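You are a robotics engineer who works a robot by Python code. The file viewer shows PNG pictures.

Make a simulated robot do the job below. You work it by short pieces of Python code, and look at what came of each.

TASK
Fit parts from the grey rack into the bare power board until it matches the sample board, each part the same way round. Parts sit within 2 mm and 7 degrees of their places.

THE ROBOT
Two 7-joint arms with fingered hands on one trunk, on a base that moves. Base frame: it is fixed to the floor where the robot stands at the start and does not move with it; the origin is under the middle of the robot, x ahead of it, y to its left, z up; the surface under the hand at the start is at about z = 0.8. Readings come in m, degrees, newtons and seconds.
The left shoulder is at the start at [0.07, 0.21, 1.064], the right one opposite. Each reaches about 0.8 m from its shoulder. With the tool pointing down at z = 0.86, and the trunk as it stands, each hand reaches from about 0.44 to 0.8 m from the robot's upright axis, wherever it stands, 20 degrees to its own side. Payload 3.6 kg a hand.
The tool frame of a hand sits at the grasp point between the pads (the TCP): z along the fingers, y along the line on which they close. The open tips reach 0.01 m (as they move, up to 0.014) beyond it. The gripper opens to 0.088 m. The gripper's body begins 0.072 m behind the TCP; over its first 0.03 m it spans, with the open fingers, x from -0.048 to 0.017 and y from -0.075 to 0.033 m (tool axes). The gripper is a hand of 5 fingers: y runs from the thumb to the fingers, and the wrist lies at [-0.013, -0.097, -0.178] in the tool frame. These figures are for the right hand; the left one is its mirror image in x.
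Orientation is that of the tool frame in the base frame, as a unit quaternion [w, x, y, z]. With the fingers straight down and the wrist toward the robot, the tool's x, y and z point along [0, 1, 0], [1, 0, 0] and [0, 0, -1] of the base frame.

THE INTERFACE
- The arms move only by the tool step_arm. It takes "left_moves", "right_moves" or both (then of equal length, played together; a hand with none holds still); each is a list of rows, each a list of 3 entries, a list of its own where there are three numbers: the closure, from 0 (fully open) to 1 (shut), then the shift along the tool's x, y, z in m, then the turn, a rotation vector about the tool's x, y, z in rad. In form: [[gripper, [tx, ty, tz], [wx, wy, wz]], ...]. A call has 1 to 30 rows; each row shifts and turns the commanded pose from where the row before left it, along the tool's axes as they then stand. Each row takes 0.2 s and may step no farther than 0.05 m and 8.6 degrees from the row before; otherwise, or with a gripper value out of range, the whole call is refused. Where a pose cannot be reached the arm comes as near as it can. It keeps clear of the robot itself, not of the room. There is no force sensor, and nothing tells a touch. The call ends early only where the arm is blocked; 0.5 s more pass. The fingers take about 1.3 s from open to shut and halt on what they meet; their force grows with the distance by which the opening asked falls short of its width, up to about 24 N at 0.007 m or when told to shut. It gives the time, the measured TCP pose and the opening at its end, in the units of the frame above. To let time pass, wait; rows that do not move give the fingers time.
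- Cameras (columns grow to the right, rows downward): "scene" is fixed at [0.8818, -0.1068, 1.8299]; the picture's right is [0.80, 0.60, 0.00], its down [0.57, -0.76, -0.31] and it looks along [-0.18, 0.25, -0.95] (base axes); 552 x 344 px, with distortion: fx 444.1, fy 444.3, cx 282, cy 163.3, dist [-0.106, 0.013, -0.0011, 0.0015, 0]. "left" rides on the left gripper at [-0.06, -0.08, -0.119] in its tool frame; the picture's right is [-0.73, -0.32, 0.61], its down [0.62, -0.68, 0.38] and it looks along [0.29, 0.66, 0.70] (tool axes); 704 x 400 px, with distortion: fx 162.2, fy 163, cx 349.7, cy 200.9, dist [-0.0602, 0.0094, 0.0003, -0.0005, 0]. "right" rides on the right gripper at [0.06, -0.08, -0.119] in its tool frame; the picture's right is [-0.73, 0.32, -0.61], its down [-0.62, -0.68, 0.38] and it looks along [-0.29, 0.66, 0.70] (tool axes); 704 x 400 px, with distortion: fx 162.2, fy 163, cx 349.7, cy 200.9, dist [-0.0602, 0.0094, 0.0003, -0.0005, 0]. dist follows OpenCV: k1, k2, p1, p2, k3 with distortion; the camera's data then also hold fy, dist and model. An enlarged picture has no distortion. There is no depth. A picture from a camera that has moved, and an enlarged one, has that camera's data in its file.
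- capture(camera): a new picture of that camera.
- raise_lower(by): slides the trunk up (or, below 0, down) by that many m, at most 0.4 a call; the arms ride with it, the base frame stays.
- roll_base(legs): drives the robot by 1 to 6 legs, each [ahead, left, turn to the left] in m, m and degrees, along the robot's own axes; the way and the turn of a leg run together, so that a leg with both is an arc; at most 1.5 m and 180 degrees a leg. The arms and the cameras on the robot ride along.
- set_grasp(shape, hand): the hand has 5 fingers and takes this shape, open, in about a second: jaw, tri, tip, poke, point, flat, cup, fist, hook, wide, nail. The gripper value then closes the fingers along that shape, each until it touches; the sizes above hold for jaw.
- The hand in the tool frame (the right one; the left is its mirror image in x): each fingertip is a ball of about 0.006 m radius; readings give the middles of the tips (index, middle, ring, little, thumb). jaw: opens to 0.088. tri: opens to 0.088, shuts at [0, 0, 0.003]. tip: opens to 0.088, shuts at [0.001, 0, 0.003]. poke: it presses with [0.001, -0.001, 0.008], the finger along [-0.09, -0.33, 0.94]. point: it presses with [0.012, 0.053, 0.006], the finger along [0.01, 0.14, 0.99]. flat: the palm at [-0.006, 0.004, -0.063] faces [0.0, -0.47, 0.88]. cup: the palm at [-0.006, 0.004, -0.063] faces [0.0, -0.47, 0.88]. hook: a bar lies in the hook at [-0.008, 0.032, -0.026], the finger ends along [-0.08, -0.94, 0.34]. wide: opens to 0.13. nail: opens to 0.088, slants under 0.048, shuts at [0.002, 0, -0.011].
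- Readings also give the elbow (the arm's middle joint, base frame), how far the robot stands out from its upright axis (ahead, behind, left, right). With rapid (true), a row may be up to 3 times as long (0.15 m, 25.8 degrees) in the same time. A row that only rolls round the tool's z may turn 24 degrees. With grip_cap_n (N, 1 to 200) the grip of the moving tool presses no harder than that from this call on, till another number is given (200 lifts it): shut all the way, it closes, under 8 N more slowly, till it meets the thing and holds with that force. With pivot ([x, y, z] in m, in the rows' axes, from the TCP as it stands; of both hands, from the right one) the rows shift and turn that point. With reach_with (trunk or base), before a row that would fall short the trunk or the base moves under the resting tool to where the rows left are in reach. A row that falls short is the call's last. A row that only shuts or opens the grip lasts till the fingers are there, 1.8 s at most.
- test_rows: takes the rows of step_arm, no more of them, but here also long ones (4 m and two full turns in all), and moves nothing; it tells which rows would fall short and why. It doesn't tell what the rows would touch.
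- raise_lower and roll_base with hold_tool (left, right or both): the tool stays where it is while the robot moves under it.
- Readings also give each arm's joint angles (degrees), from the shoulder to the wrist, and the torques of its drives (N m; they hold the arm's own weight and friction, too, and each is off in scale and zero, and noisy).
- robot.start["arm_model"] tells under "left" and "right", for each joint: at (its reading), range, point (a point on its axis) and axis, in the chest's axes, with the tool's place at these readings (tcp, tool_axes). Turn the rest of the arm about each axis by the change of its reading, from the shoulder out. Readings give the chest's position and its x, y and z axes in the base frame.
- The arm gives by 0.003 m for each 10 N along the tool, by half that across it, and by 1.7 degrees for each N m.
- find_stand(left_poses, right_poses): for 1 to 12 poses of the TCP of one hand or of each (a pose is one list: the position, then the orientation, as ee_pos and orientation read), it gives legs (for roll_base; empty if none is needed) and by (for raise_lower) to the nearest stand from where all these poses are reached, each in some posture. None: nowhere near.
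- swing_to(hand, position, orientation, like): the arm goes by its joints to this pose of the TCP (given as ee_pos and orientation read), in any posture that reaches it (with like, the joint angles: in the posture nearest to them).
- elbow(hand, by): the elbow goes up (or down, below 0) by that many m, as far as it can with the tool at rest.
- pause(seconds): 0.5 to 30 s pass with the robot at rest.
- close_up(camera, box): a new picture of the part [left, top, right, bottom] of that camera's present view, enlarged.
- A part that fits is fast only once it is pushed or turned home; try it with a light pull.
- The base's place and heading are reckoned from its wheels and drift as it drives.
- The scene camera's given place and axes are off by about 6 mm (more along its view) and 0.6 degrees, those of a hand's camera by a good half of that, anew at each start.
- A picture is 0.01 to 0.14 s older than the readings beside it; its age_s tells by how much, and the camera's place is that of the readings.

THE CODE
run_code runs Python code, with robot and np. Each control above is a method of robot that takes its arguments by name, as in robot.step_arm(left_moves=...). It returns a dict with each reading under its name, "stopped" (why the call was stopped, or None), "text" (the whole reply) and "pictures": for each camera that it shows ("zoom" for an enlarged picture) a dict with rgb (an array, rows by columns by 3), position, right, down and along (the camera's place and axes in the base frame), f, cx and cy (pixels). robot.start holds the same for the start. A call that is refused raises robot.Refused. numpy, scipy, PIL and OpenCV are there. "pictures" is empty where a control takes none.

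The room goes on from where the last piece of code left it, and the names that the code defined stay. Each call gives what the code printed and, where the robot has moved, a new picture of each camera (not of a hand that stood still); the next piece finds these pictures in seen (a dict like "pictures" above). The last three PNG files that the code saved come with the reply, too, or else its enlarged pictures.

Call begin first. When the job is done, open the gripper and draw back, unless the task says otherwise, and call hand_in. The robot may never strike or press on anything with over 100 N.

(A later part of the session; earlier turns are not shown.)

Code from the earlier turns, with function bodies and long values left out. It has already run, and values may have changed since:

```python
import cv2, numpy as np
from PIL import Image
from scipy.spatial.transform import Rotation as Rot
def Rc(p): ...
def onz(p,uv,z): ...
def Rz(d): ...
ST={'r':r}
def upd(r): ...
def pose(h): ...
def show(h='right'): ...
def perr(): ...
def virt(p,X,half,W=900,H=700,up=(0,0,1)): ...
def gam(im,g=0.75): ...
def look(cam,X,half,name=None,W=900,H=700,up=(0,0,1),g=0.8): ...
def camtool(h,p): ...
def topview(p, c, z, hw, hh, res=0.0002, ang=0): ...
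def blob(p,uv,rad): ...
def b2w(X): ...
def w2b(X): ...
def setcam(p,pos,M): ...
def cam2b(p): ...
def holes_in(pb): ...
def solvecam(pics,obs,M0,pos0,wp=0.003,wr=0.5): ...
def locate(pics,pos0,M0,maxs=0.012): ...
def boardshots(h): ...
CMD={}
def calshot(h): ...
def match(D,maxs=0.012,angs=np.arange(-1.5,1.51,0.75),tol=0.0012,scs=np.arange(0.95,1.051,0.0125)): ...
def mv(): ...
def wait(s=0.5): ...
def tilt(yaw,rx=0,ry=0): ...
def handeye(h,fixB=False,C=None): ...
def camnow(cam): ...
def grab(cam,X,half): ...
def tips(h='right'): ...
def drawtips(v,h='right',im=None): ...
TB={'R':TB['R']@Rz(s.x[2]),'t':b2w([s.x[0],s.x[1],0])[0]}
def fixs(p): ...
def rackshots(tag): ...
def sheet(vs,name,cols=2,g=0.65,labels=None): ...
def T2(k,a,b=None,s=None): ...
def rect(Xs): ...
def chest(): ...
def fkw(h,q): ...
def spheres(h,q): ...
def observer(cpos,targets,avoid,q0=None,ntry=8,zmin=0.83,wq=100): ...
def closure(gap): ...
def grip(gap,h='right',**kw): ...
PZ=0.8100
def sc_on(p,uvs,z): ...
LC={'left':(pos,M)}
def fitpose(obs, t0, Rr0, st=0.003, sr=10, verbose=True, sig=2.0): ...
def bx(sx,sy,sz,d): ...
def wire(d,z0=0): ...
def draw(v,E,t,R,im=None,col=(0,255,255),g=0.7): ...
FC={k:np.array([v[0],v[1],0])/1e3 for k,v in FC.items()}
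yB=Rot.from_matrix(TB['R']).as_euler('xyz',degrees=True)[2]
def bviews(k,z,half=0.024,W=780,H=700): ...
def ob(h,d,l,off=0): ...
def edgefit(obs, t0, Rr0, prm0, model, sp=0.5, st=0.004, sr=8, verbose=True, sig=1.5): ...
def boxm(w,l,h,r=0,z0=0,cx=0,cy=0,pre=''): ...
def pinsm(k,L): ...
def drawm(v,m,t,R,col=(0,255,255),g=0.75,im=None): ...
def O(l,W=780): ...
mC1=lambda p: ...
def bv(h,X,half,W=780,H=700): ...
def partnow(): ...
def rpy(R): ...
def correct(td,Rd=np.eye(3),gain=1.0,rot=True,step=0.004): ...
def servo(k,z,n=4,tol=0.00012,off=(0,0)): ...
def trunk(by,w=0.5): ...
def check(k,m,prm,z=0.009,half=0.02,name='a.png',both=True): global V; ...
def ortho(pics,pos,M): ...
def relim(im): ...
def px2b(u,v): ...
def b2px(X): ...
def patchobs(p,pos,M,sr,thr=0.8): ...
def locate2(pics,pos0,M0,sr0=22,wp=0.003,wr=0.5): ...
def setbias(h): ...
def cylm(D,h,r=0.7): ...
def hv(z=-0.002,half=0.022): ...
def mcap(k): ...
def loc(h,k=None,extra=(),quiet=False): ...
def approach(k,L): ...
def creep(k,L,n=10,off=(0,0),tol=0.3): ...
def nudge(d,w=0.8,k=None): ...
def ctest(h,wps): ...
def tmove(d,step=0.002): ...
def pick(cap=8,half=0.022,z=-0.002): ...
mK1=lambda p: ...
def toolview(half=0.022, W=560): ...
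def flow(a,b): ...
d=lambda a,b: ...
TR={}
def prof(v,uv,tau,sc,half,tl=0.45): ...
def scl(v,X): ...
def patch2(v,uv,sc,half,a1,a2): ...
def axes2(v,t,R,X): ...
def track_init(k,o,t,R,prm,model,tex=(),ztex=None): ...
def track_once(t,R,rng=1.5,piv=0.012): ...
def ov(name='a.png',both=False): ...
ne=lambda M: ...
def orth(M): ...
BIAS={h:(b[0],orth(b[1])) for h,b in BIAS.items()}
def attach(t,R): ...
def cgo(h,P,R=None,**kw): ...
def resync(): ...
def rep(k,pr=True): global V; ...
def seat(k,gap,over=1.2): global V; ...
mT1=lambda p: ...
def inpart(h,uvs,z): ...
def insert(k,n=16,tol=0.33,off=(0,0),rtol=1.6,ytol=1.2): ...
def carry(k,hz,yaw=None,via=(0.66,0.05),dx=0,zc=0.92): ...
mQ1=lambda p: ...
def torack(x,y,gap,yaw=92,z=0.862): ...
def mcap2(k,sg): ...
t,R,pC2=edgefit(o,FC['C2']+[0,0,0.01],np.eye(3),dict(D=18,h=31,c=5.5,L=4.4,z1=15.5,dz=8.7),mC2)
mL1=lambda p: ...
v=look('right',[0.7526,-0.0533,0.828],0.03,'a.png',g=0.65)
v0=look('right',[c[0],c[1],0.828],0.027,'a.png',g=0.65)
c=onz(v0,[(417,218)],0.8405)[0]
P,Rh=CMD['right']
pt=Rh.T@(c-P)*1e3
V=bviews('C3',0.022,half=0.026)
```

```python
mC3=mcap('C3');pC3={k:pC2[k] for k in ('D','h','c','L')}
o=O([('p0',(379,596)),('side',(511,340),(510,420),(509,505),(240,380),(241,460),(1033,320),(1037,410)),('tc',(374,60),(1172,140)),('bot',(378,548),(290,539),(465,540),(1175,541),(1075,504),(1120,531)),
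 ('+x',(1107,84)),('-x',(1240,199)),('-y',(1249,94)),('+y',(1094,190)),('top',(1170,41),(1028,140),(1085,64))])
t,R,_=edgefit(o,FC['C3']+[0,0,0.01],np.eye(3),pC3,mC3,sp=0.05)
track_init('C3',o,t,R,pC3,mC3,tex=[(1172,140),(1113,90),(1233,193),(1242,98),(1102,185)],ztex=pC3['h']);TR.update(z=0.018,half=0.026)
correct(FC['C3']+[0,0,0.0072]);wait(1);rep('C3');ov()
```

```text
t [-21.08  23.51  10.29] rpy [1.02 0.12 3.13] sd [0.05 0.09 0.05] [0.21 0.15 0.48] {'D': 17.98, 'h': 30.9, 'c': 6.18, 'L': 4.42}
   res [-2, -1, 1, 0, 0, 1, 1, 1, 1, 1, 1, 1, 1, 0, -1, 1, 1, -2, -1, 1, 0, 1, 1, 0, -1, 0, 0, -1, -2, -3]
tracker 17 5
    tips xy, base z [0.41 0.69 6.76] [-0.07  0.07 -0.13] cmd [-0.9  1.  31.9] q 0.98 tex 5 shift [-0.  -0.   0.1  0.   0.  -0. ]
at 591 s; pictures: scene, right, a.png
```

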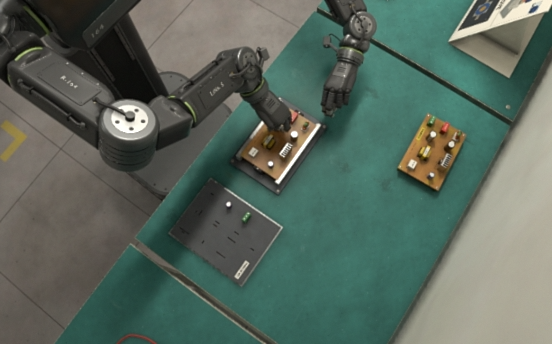

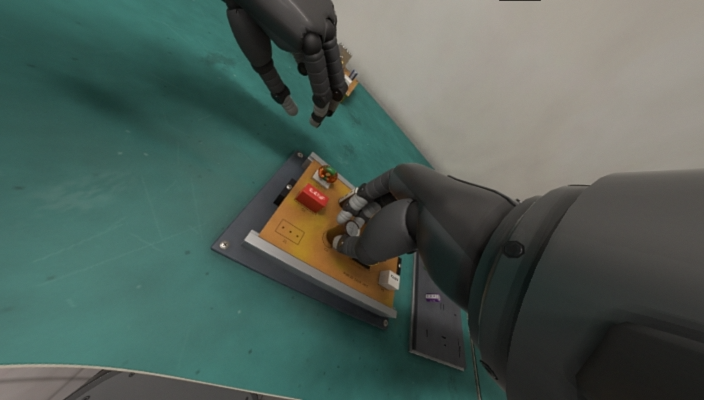

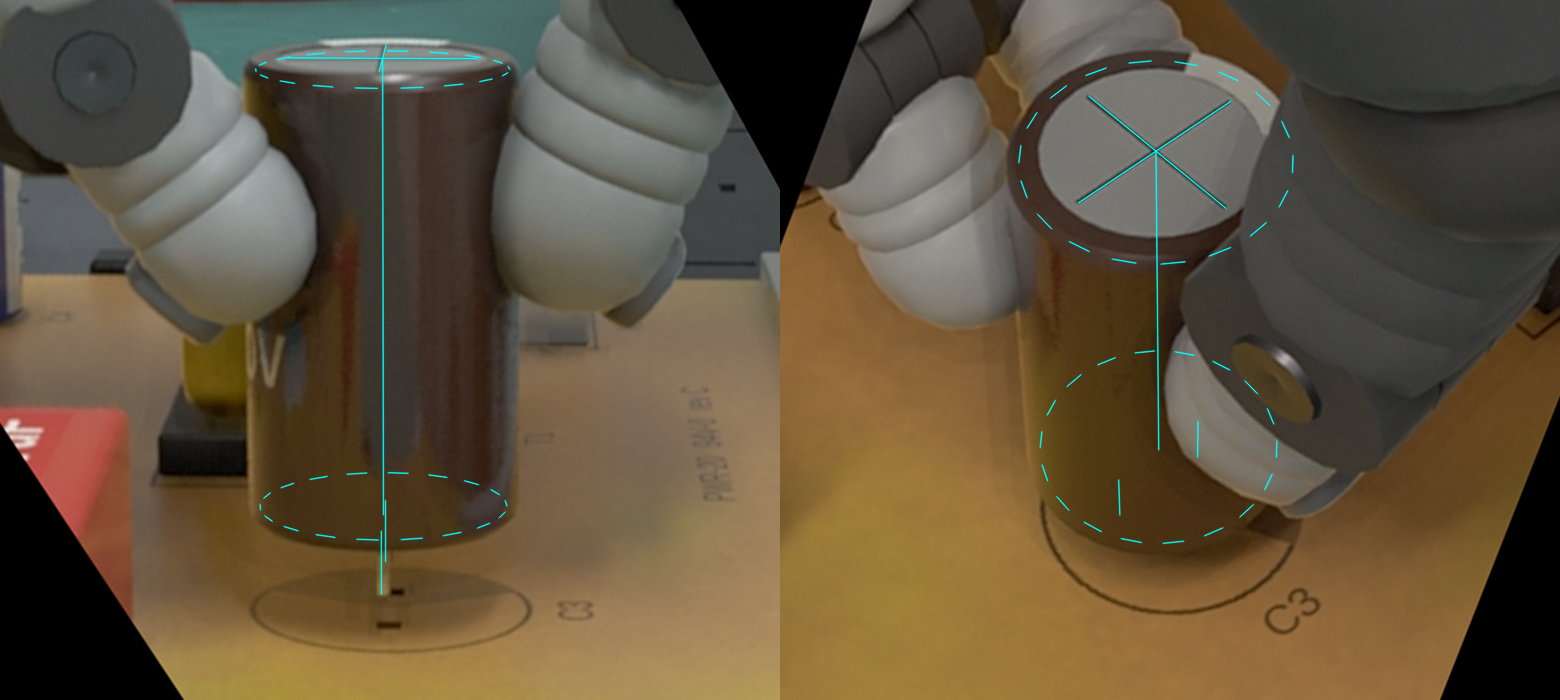

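```python
insert('C3',ytol=2.0,off=(0.08,0));ov()
```

```text
tips xy, base z [0.41 0.68 6.75] [-0.07  0.07 -0.13] cmd [-0.9  1.  31.9] q 0.98 tex 5 shift [0. 0. 0. 0. 0. 0.]
[-0.13 -0.27 -0.99]    tips xy, base z [0.72 0.09 5.37] [-0.07  0.04 -0.13] cmd [-1.1  0.7 30.9] q 0.97 tex 5 shift [ 0.  0. -0. -0. -0. -0.]
[-0.26 -0.04 -0.15]    tips xy, base z [ 0.36 -1.51  4.58] [-0.83  0.51 -0.59] cmd [-1.3  0.7 30.7] q 0.97 tex 5 shift [-0.2 -0.3 -0.  -0.8  0.5 -0.4]
[-0.11  0.6   0.32]    tips xy, base z [ 0.28 -0.03  4.05] [-0.82  0.51 -0.58] cmd [-1.4  1.3 31.1] q 0.97 tex 5 shift [0. 0. 0. 0. 0. 0.]
[-0.08  0.01 -1.3 ]    tips xy, base z [-0.01  0.02  2.65] [-0.94  0.6  -0.42] cmd [-1.5  1.3 29.8] q 0.97 tex 5 shift [ 0.  -0.1 -0.1 -0.1  0.1  0.2]
IN
at 597 s; pictures: scene, right, a.png
```

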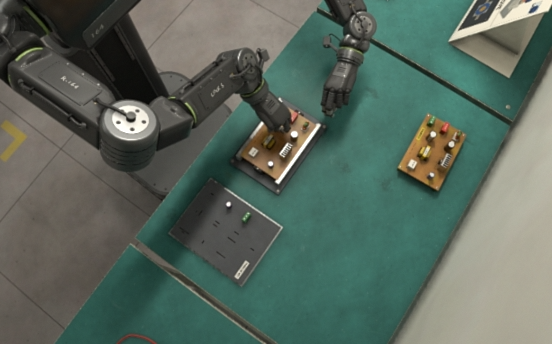

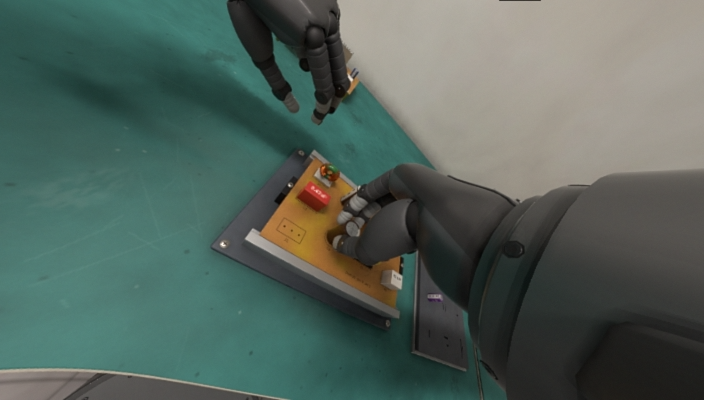

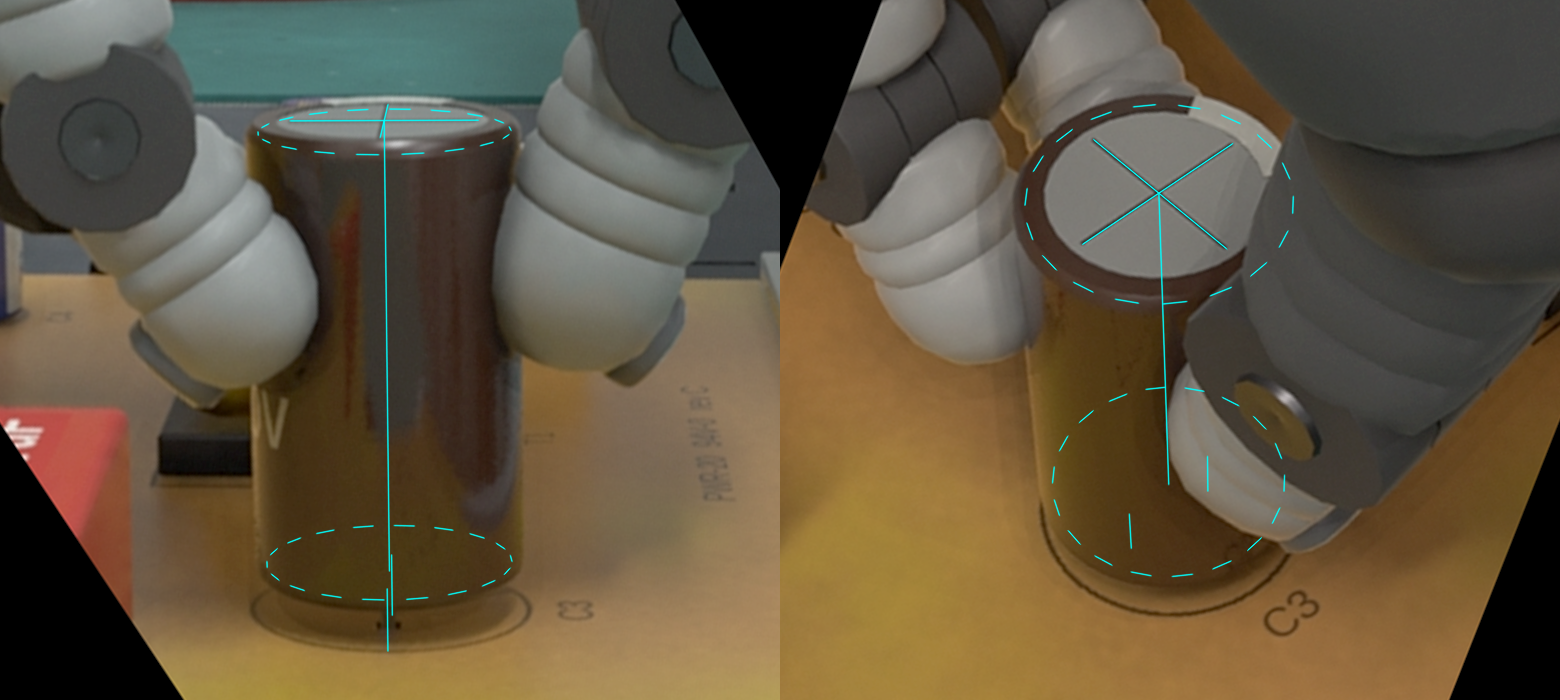

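```python
seat('C3',0.026,1.0)
```

```text
tips xy, base z [-0.01  0.02  2.64] [-0.94  0.6  -0.42] cmd [-1.5  1.3 29.8] q 0.97 tex 5 shift [0. 0. 0. 0. 0. 0.]
[ 0.   -0.01 -1.21]    tips xy, base z [-0.29 -0.09  1.86] [-0.73  0.11 -0.52] cmd [-1.5  1.3 28.6] q 0.97 tex 5 shift [ 0.1  0.1  0.1  0.2 -0.5 -0.1]
[ 0.09  0.03 -1.21]    tips xy, base z [-0.33 -0.09  1.86] [-0.77  0.2  -0.52] cmd [-1.4  1.3 27.3] q 0.96 tex 5 shift [-0.  -0.   0.  -0.   0.1 -0. ]
[ 0.1   0.03 -1.21]    tips xy, base z [-0.22 -0.04  0.59] [-1.83  0.59 -0.6 ] cmd [-1.3  1.3 26.1] q 0.93 tex 5 shift [-0.1 -0.1  0.1 -1.   0.4 -0.1]
[ 0.   0.  -0.8]    tips xy, base z [0.21 0.53 0.28] [-1.06  3.72 -1.93] cmd [-1.3  1.3 25.3] q 0.61 tex 0 shift [ 0.4 -0.1  0.2  0.8  3.2 -1.3]
left n 22 rms 0.19 dpos [1.64 0.21 2.6 ] drot [-0.1   0.04 -0.1 ]
right n 20 rms 0.10 dpos [ 1.41  1.91 -1.83] drot [-0.06 -0.05 -0.16]
at 606 s; pictures: scene, right, a.png
```

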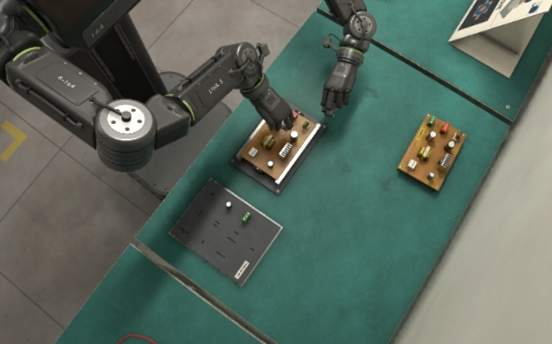

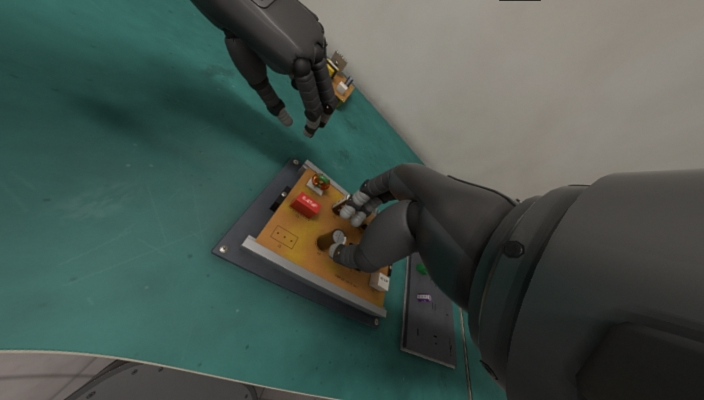

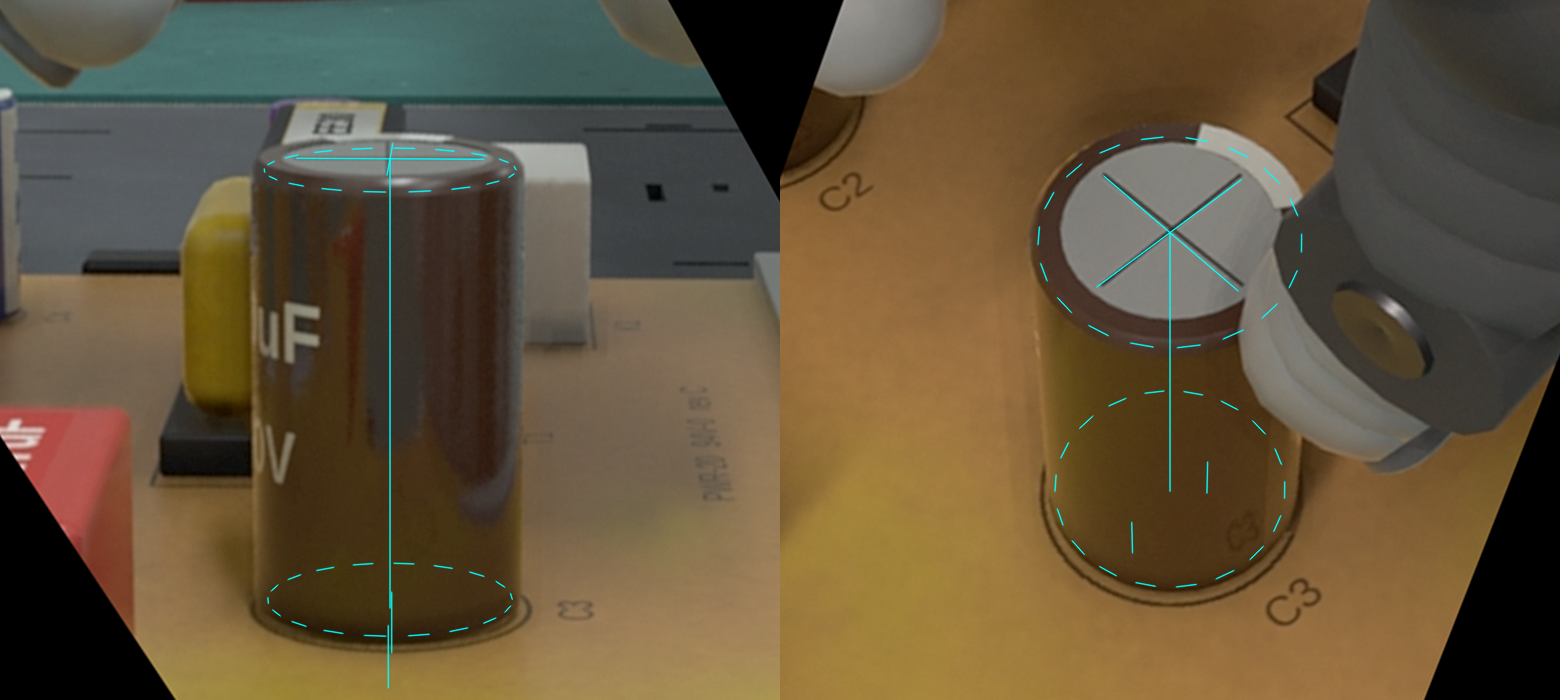

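```python
TR.clear()
P=CMD['right'][0];cgo('right',[P[0],P[1],0.92],step=0.015);grip(0.024)
cgo('right',[0.63,0.06,0.925],50);cgo('right',[0.60,-0.055,0.92],90)
trunk(0.08)
def roll(leg):
    before={h:pose(h) for h in CMD};b0=ST['r']['robot x, y, heading']
    r=upd(robot.roll_base(legs=[leg]));wait(1.0);print(b0,ST['r']['robot x, y, heading'],ST['r']['chest position'])
    for h in CMD:
        P,R=pose(h);print(h,'moved',np.round(P-before[h][0],4))
        CMD[h]=(CMD[h][0]+(P-before[h][0]),orth(R@before[h][1].T@CMD[h][1]))
roll([0.10,0.05,0])
ctest('right',[([0.6985,-0.004,0.91],140),([0.6985,-0.004,0.88],182),([0.6985,-0.004,0.822],182)])
```

```text
[0.1384, 0.148, -0.4] [0.2391, 0.1998, -0.4] [0.2454, 0.1989, 1.2776]
right moved [0.1034 0.0522 0.0013]
left moved [0.1021 0.0499 0.0009]
15 every row is in reach
right fingertips at the last pose, as now bent (base frame): [[0.68, -0.012, 0.819], [0.679, 0.002, 0.819], [0.702, 0.017, 0.869], [0.702, 0.027, 0.874], [0.716, -0.004, 0.819]]
at 618 s; pictures: scene, right, left
```

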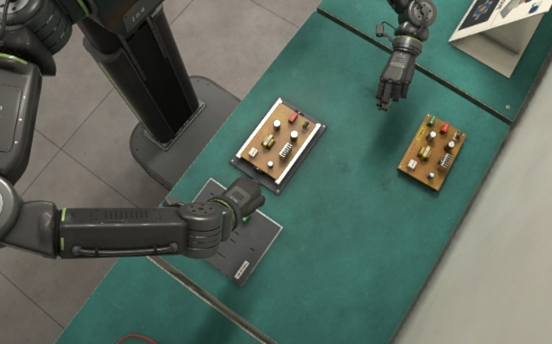

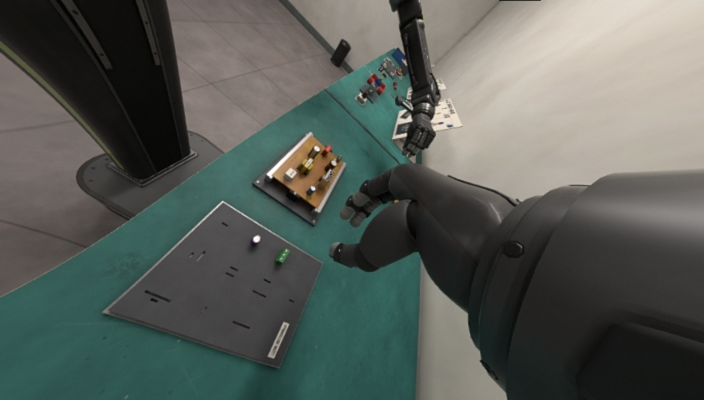

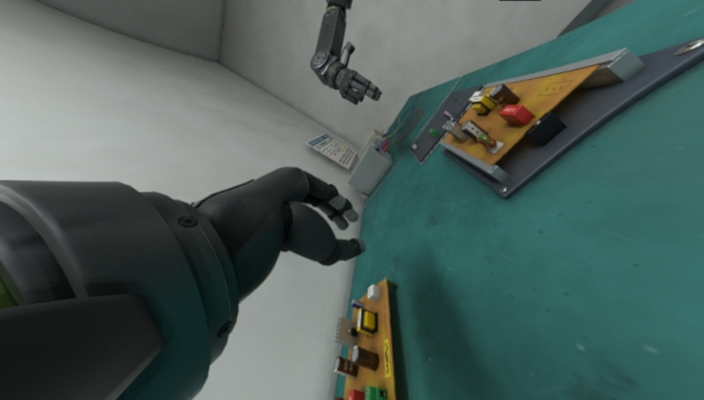

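```python
cgo('right',[0.6985,-0.004,0.91],140,rstep=5);cgo('right',[0.6985,-0.004,0.88],182,rstep=5);cgo('right',[0.6985,-0.004,0.856],182,step=0.01);wait(1);perr();show()
v=look('right',[0.6985,-0.004,0.820],0.035,'a.png',g=0.7)
```

```text
err mm [-1.7  1.5  0.4] deg [0.07 0.41 0.11]
right P [ 0.6969 -0.0026  0.8563] yaw -177.89 z [-0.007  0.001 -1.   ] gap 0.0242 q [83.6, 20.9, -132.4, 63.8, 128.4, -79.8, -153.7] t 624.7
at 625 s; pictures: scene, right, a.png
```

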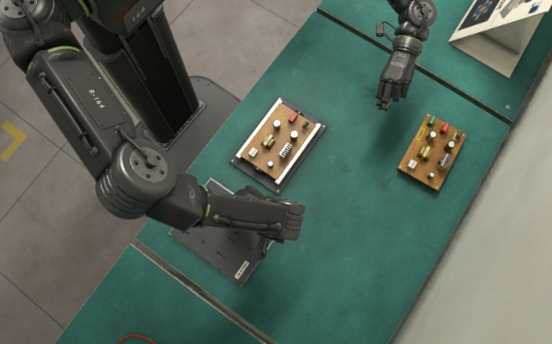

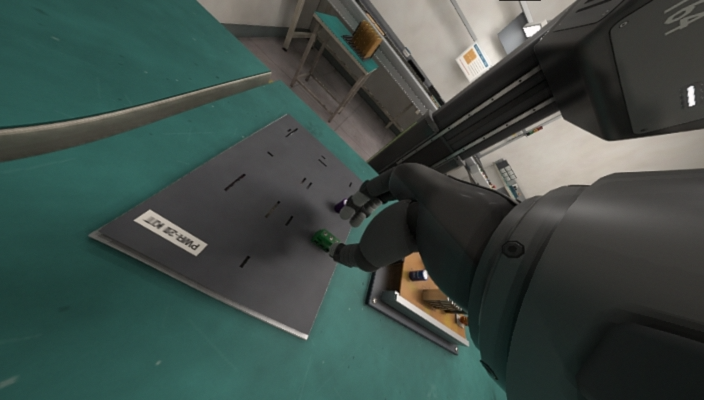

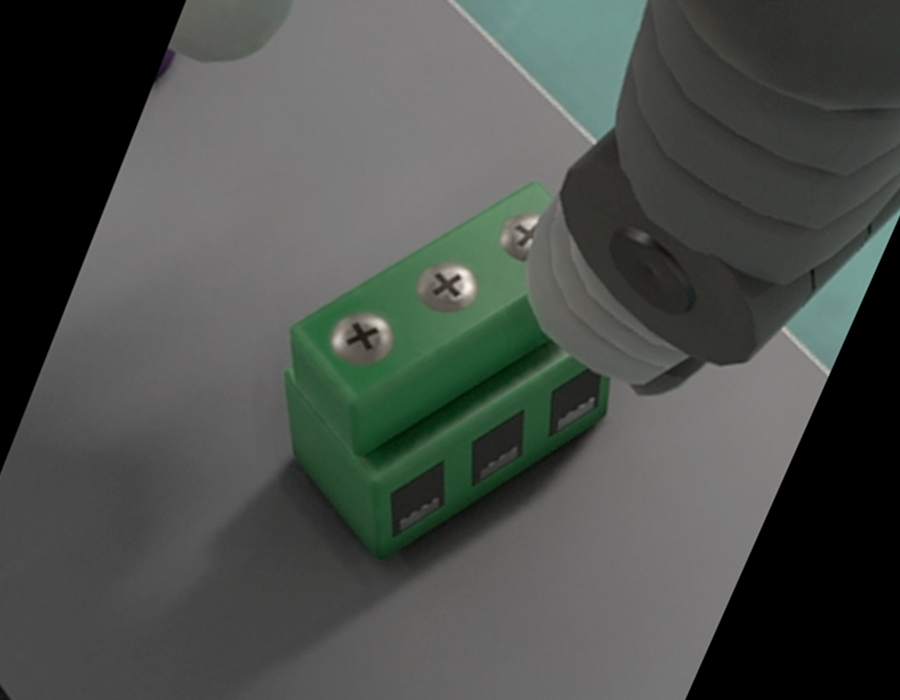

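```python
dJ=(12,23,12.5);dU=(8.2,23,20)
o=[(v,bx(*s,dJ),uv) for s,uv in [((1,-1,0),(381,560)),((-1,-1,0),(293,456)),((1,1,0),(607,414)),((-1,-1,1),(285,374)),((1,-1,1),(377,477))]]+[(v,bx(*s,dU),uv) for s,uv in [((-1,-1,1),(290,330)),((-1,1,1),(537,181)),((1,-1,1),(356,400))]]
t,R=fitpose(o,np.array([0.6985,-0.004,PZ]),Rz(2),st=0.002,sr=1)
zr=0.5*(t[2]+PZ);print(zr)
cgo('right',[t[0]-0.0004,t[1],0.838],182,step=0.006);cgo('right',[t[0]-0.0004,t[1],max(zr,t[2])+0.0145],182,step=0.004);wait(1);perr();show()
v0=look('right',[t[0],t[1],0.820],0.028,'a.png',g=0.65)
```

```text
t [699.6   -4.61 809.02] rpy [-1.28 -2.24  1.55] sd [0.34 0.25 0.69] [0.33 0.39 0.33] res [[0, 0], [0, 1], [0, -2], [-2, -4], [-1, 0], [2, 0], [0, 1], [1, 4]]
0.8095083110058132
   err mm [-0.5   1.71  2.59] deg [0.07 0.41 0.11]
right P [ 0.6989 -0.0029  0.8265] yaw -177.89 z [-0.007  0.001 -1.   ] gap 0.0242 q [78.4, 18.7, -131.3, 56.7, 127.4, -79.8, -156.4] t 628.1
at 628 s; pictures: scene, right, a.png
```

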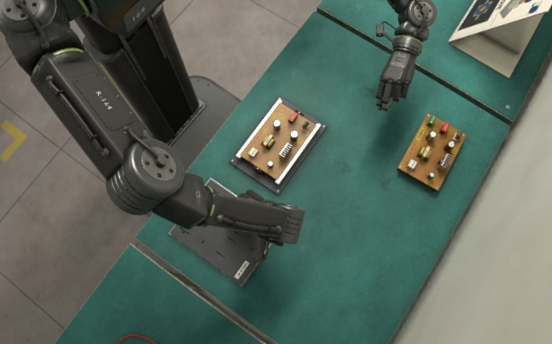

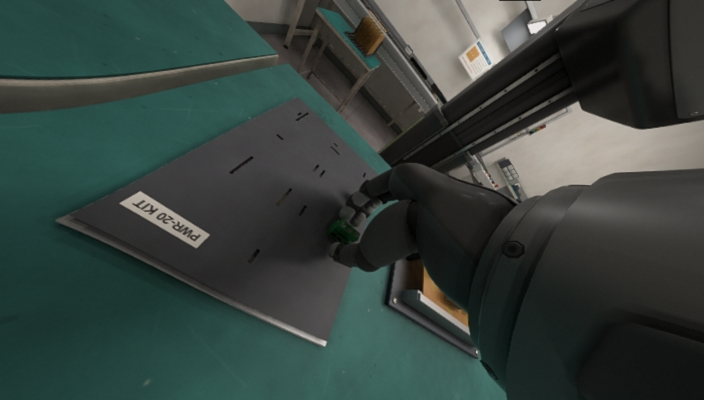

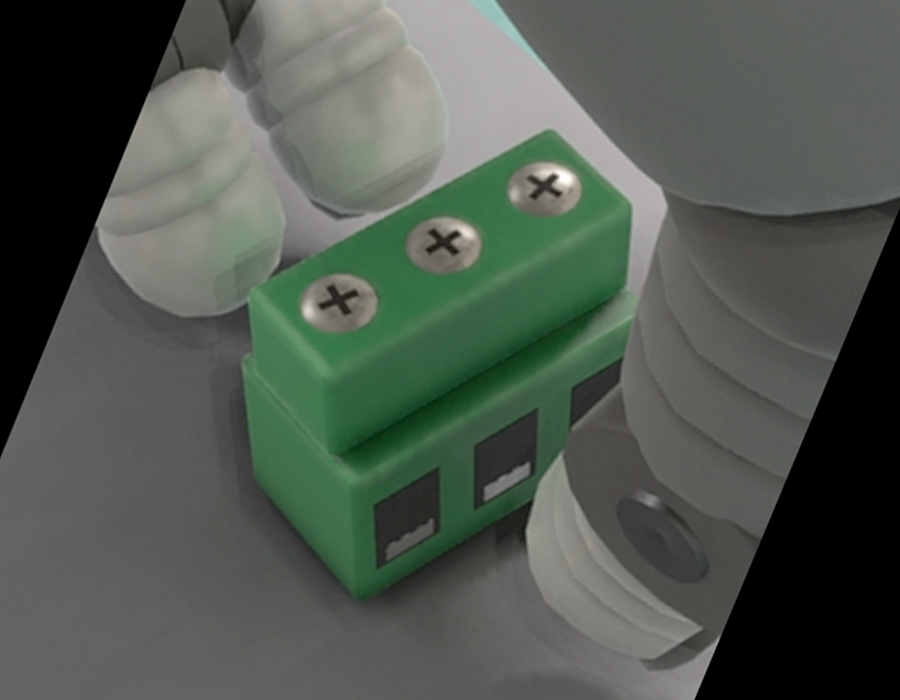

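```python
o=[(v0,bx(*s,dJ),uv) for s,uv in [((1,-1,0),(362,602)),((-1,-1,0),(254,480)),((-1,-1,1),(242,361)),((1,-1,1),(357,484))]]+[(v0,bx(*s,dU),uv) for s,uv in [((-1,-1,1),(249,289)),((-1,1,1),(552,127)),((1,-1,1),(330,374)),((1,1,1),(633,204))]]
t,R=fitpose(o,t+[0,-0.001,-0.0015],Rz(2),st=0.0012,sr=0.5)
P,Rh=CMD['right'];pt=Rh.T@(t-P)*1e3;print('part in tool',np.round(pt,2))
```

```text
t [698.83  -4.21 807.99] rpy [-0.87 -1.46  1.88] sd [0.27 0.18 0.39] [0.27 0.3  0.26] res [[-1, -2], [-1, 0], [-2, -4], [-2, -4], [1, 6], [0, 0], [1, 6], [4, -2]]
part in tool [-0.42  0.36 16.01]
at 628 s; pictures: none, as the robot has not moved
```

```python
tmove((-0.3,0.4,3.2));wait(0.8);pick(8,half=0.022,z=-0.001)
```

```text
[[0.0067, 0.0105, 0.0021], [-0.0066, 0.0097, 0.0039], [-0.0212, -0.0051, -0.0551], [-0.0301, -0.0048, -0.0584], [0.0004, -0.0112, 0.002]] 0.0091
[[0.0067, 0.0105, 0.0021], [-0.0067, 0.0088, 0.0036], [-0.0212, -0.0051, -0.0551], [-0.0305, -0.0053, -0.0589], [0.0004, -0.0112, 0.002]] 0.0087
at 635 s; pictures: scene, right, a.png
```

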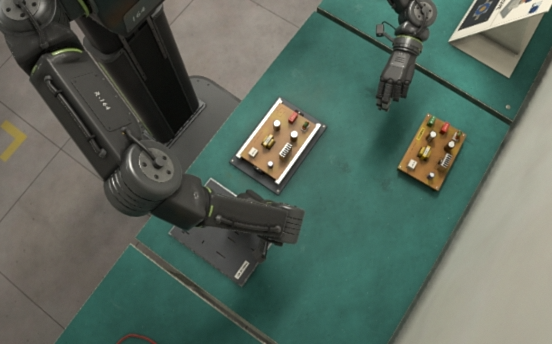

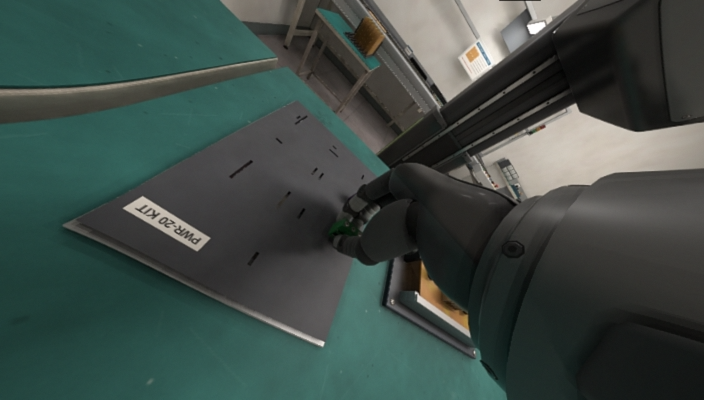

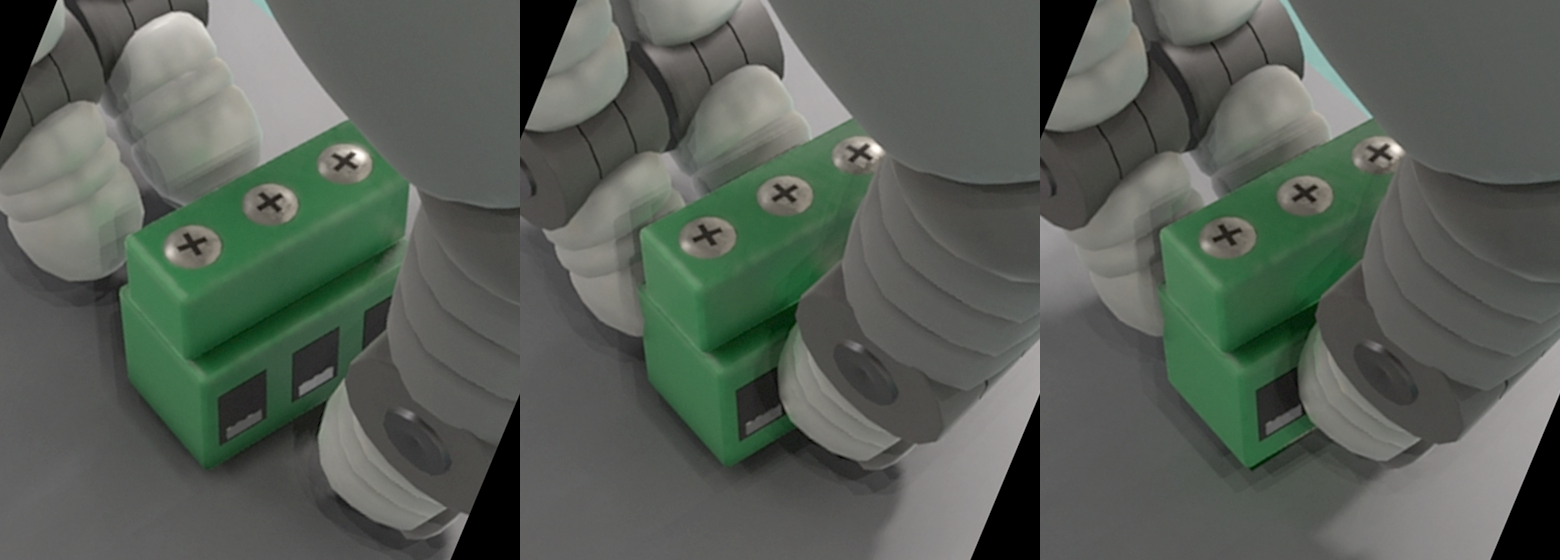

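```python
P=CMD['right'][0];cgo('right',[P[0],P[1],0.89],step=0.012)
cgo('right',[0.6985,-0.004,0.93],140,rstep=5);cgo('right',[0.71,0.03,1.0],90,rstep=5,step=0.02)
roll([-0.10,-0.05,0])
cgo('left',CMD['left'][0]+[0,0.01,0.02])
trunk(-0.08)
print(CMD['left'][0],CMD['right'][0])
cgo('right',[0.63,0.08,0.925],45,rstep=5,step=0.02);cgo('right',[0.63,0.20,0.915],yB,rstep=5,step=0.02);wait(1);perr()
def locwide(h):
    pics=[grab(h,b2w([x,y,0])[0],0.045) for x,y in [(-0.028,0.05),(-0.028,-0.04),(0.028,0.045),(0.028,-0.04)]]
    pb=cam2b(pics[0]);pos,M,rms,n,obs=locate2(pics,pb['position']+BIAS[h][0],Rc(pb)@BIAS[h][1],sr0=45,wp=0.005)
    print(h,'n',n,'rms %.2f'%rms,'dpos',np.round((pos-pb['position'])*1e3,2),'drot',np.round(np.degrees(Rot.from_matrix(M.T@Rc(pb)).as_rotvec()),2));LC[h]=(pos,M);return pics
pics=locwide('right');im,_=ortho(pics,*LC['right']);Image.fromarray(gam(im)).save('a.png')
```

```text
[0.2391, 0.1998, -0.4] [0.1378, 0.1534, -0.5] [0.1418, 0.1511, 1.2746]
right moved [-0.1043 -0.0466  0.0004]
left moved [-0.103  -0.0478 -0.0006]
[0.71836657 0.3399232  0.88503357] [ 0.6057 -0.0166  0.9204]
   err mm [ 1.7 -1.8  0.1] deg [0.16 0.   0.25]
right n 24 rms 0.13 dpos [-0.05 -1.98 -0.92] drot [ 0.26 -0.04  0.25]
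at 654 s; pictures: scene, right, left, a.png
```

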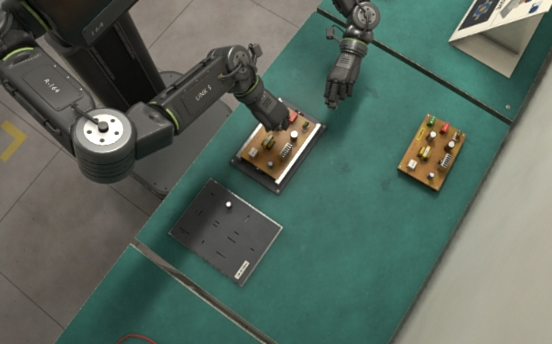

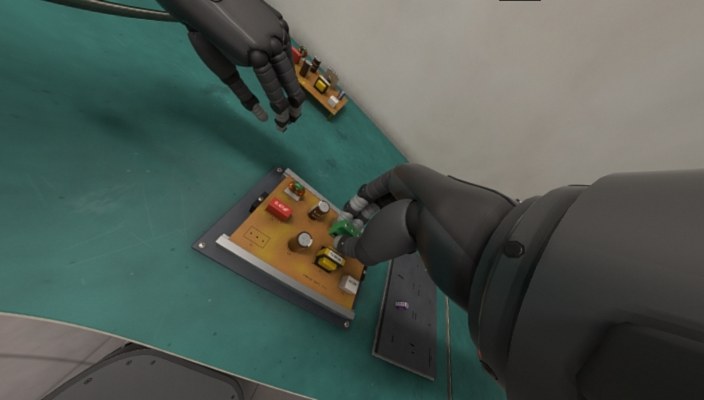

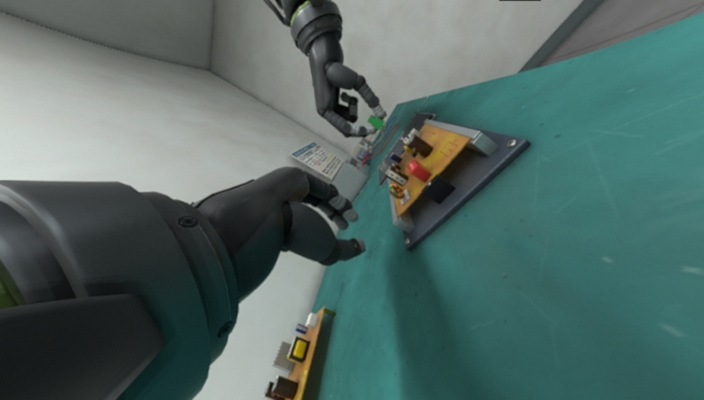

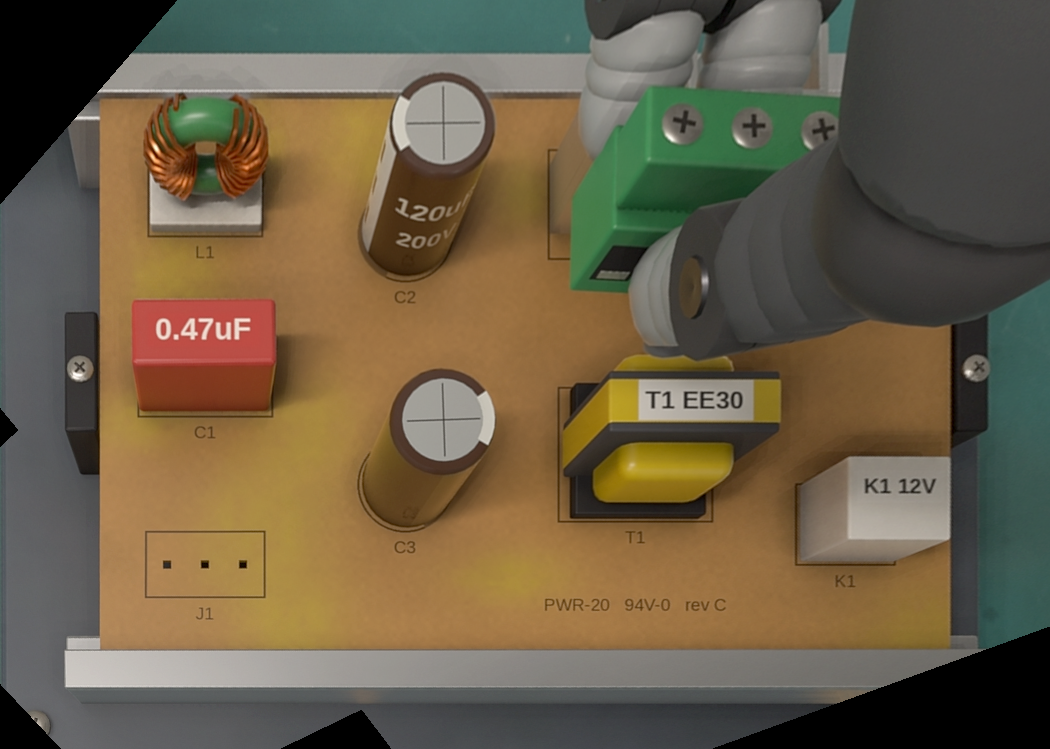

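```python
setbias('right');dp=TB['R']@BIAS['right'][0]
cgo('left',CMD['left'][0]+[-0.005,-0.008,-0.02])
X=b2w(FC['J1'])[0]-dp*[1,1,0]
cgo('right',[X[0],X[1],0.90],yB,step=0.015);cgo('right',X+[0,0,0.027],yB,step=0.008);wait(1);perr();show()
pics=locwide('left');setbias('left')
V=bviews('J1',0.018,half=0.023);sheet([V['left'],V['right']],'a.png',g=0.62)
```

```text
err mm [-1.1  -1.05 -0.06] deg [0.16 0.16 0.25]
right P [0.6059 0.2544 0.8592] yaw 2.11 z [-0.003  0.003 -1.   ] gap 0.0082 q [85.6, -1.2, -114.8, 94.2, 44.6, -73.9, 109.3] t 659.8
left n 15 rms 0.21 dpos [ 1.86 -0.81  0.47] drot [-0.1   0.09  0.01]
left n 14 rms 0.10 dpos [ 1.86 -1.05  0.37] drot [-0.11  0.09  0.02]
right n 13 rms 0.15 dpos [-1.55 -2.62  1.45] drot [0.25 0.04 0.24]
at 660 s; pictures: scene, right, left, a.png
```

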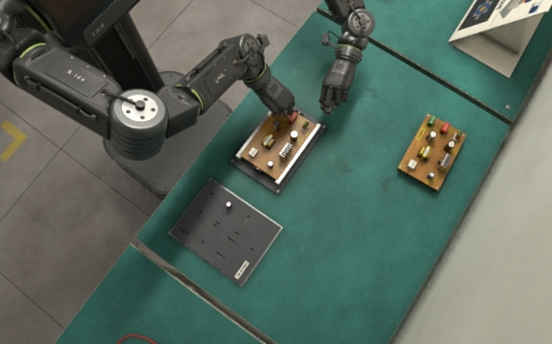

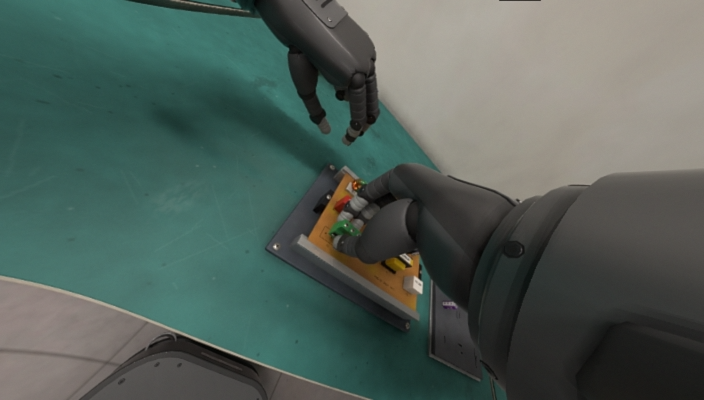

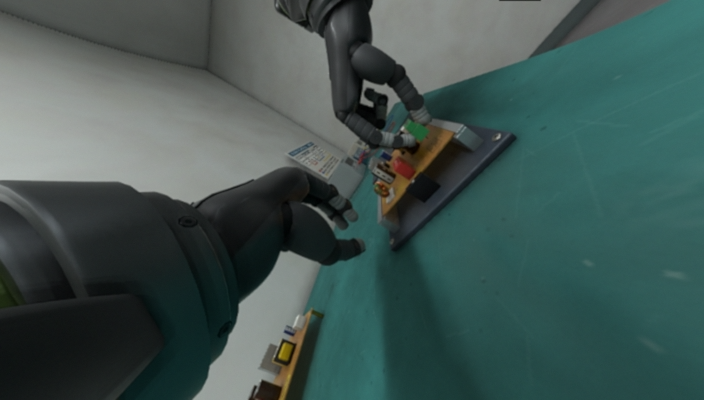

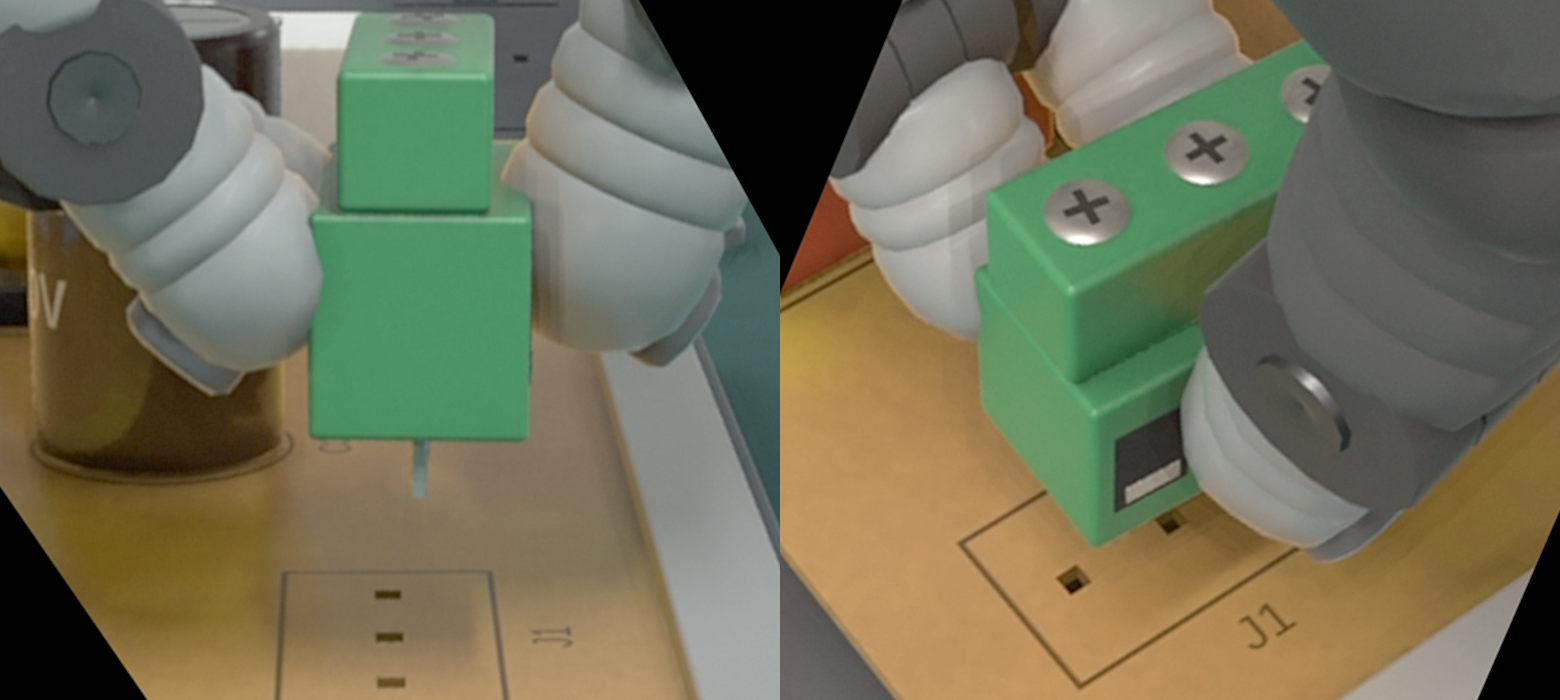

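```python
def mJ1(p):
    d={**boxm(p['w'],p['l'],p['h1'],p['r']),**boxm(p['uw'],p['l'],p['h']-p['h1'],p['r'],z0=p['h1'],cx=p['cx'],pre='U'),**pinsm('J1',p['L'])}
    for i in range(3): d['s%d'%i]=[p['cx'],7.62*(1-i),p['h']+p['sh']]
    return d
o=O([('p0',(419,496)),('b+y',(320,440),(520,442),(992,423),(1087,539)),('v++',(309,370),(310,430),(980,340),(981,400)),('v-+',(531,220),(529,430)),('Uv++',(338,85),(340,200),(986,200),(988,260)),('Uv-+',(494,85),(490,200)),('Ut-y',(370,13),(485,14)),('Ut+x',(355,20),(340,65),(1005,181),(1295,43)),
('s0',(416,56),(1086,207)),('s1',(420,36),(1205,148)),('s2',(423,19)),('b-x',(1110,541),(1190,498))])
t,R,pJ1=edgefit(o,FC['J1']+[0,0,0.013],np.eye(3),dict(w=12.1,l=23,h1=13,h=20.5,uw=8.3,cx=0.3,r=0.5,L=4.4,sh=0.6),mJ1,sp=0.35)
track_init('J1',o,t,R,pJ1,mJ1,tex=[(1086,207),(1205,148)],ztex=pJ1['h']+pJ1['sh']);TR.update(z=0.014,half=0.023)
setbias('right')
correct(FC['J1']+[0,0,0.0075]);wait(1);rep('J1');ov();print(len({o[0] for l in LC['right_obs'] for o in l}),len({o[0] for l in LC['left_obs'] for o in l}))
```

```text
t [-39.99  63.45  15.29] rpy [ 1.54 -0.07 -2.5 ] sd [0.05 0.1  0.07] [0.21 0.28 0.19] {'w': 12.24, 'l': 22.74, 'h1': 13.0, 'h': 20.98, 'uw': 8.41, 'cx': 0.3, 'r': 0.33, 'L': 4.27, 'sh': 0.23}
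   res [1, 0, 1, 1, 1, -2, 0, 0, -2, 1, 0, 1, 0, -2, 0, 1, 2, -1, 0, 0, -1, 0, 1, 0, 0, -1, 1, 1, -1, 0, 1, 1, -1, -1, -1, 0]
tracker 49 2
    tips xy, base z [0.13 0.1  6.47] [-0.25  0.6   0.8 ] cmd [ 2.   2.9 19.1] q 0.97 tex 2 shift [ 0.3 -0.1 -0.1 -0.2  0.6  0.8]
12 10
at 662 s; pictures: scene, right, a.png
```

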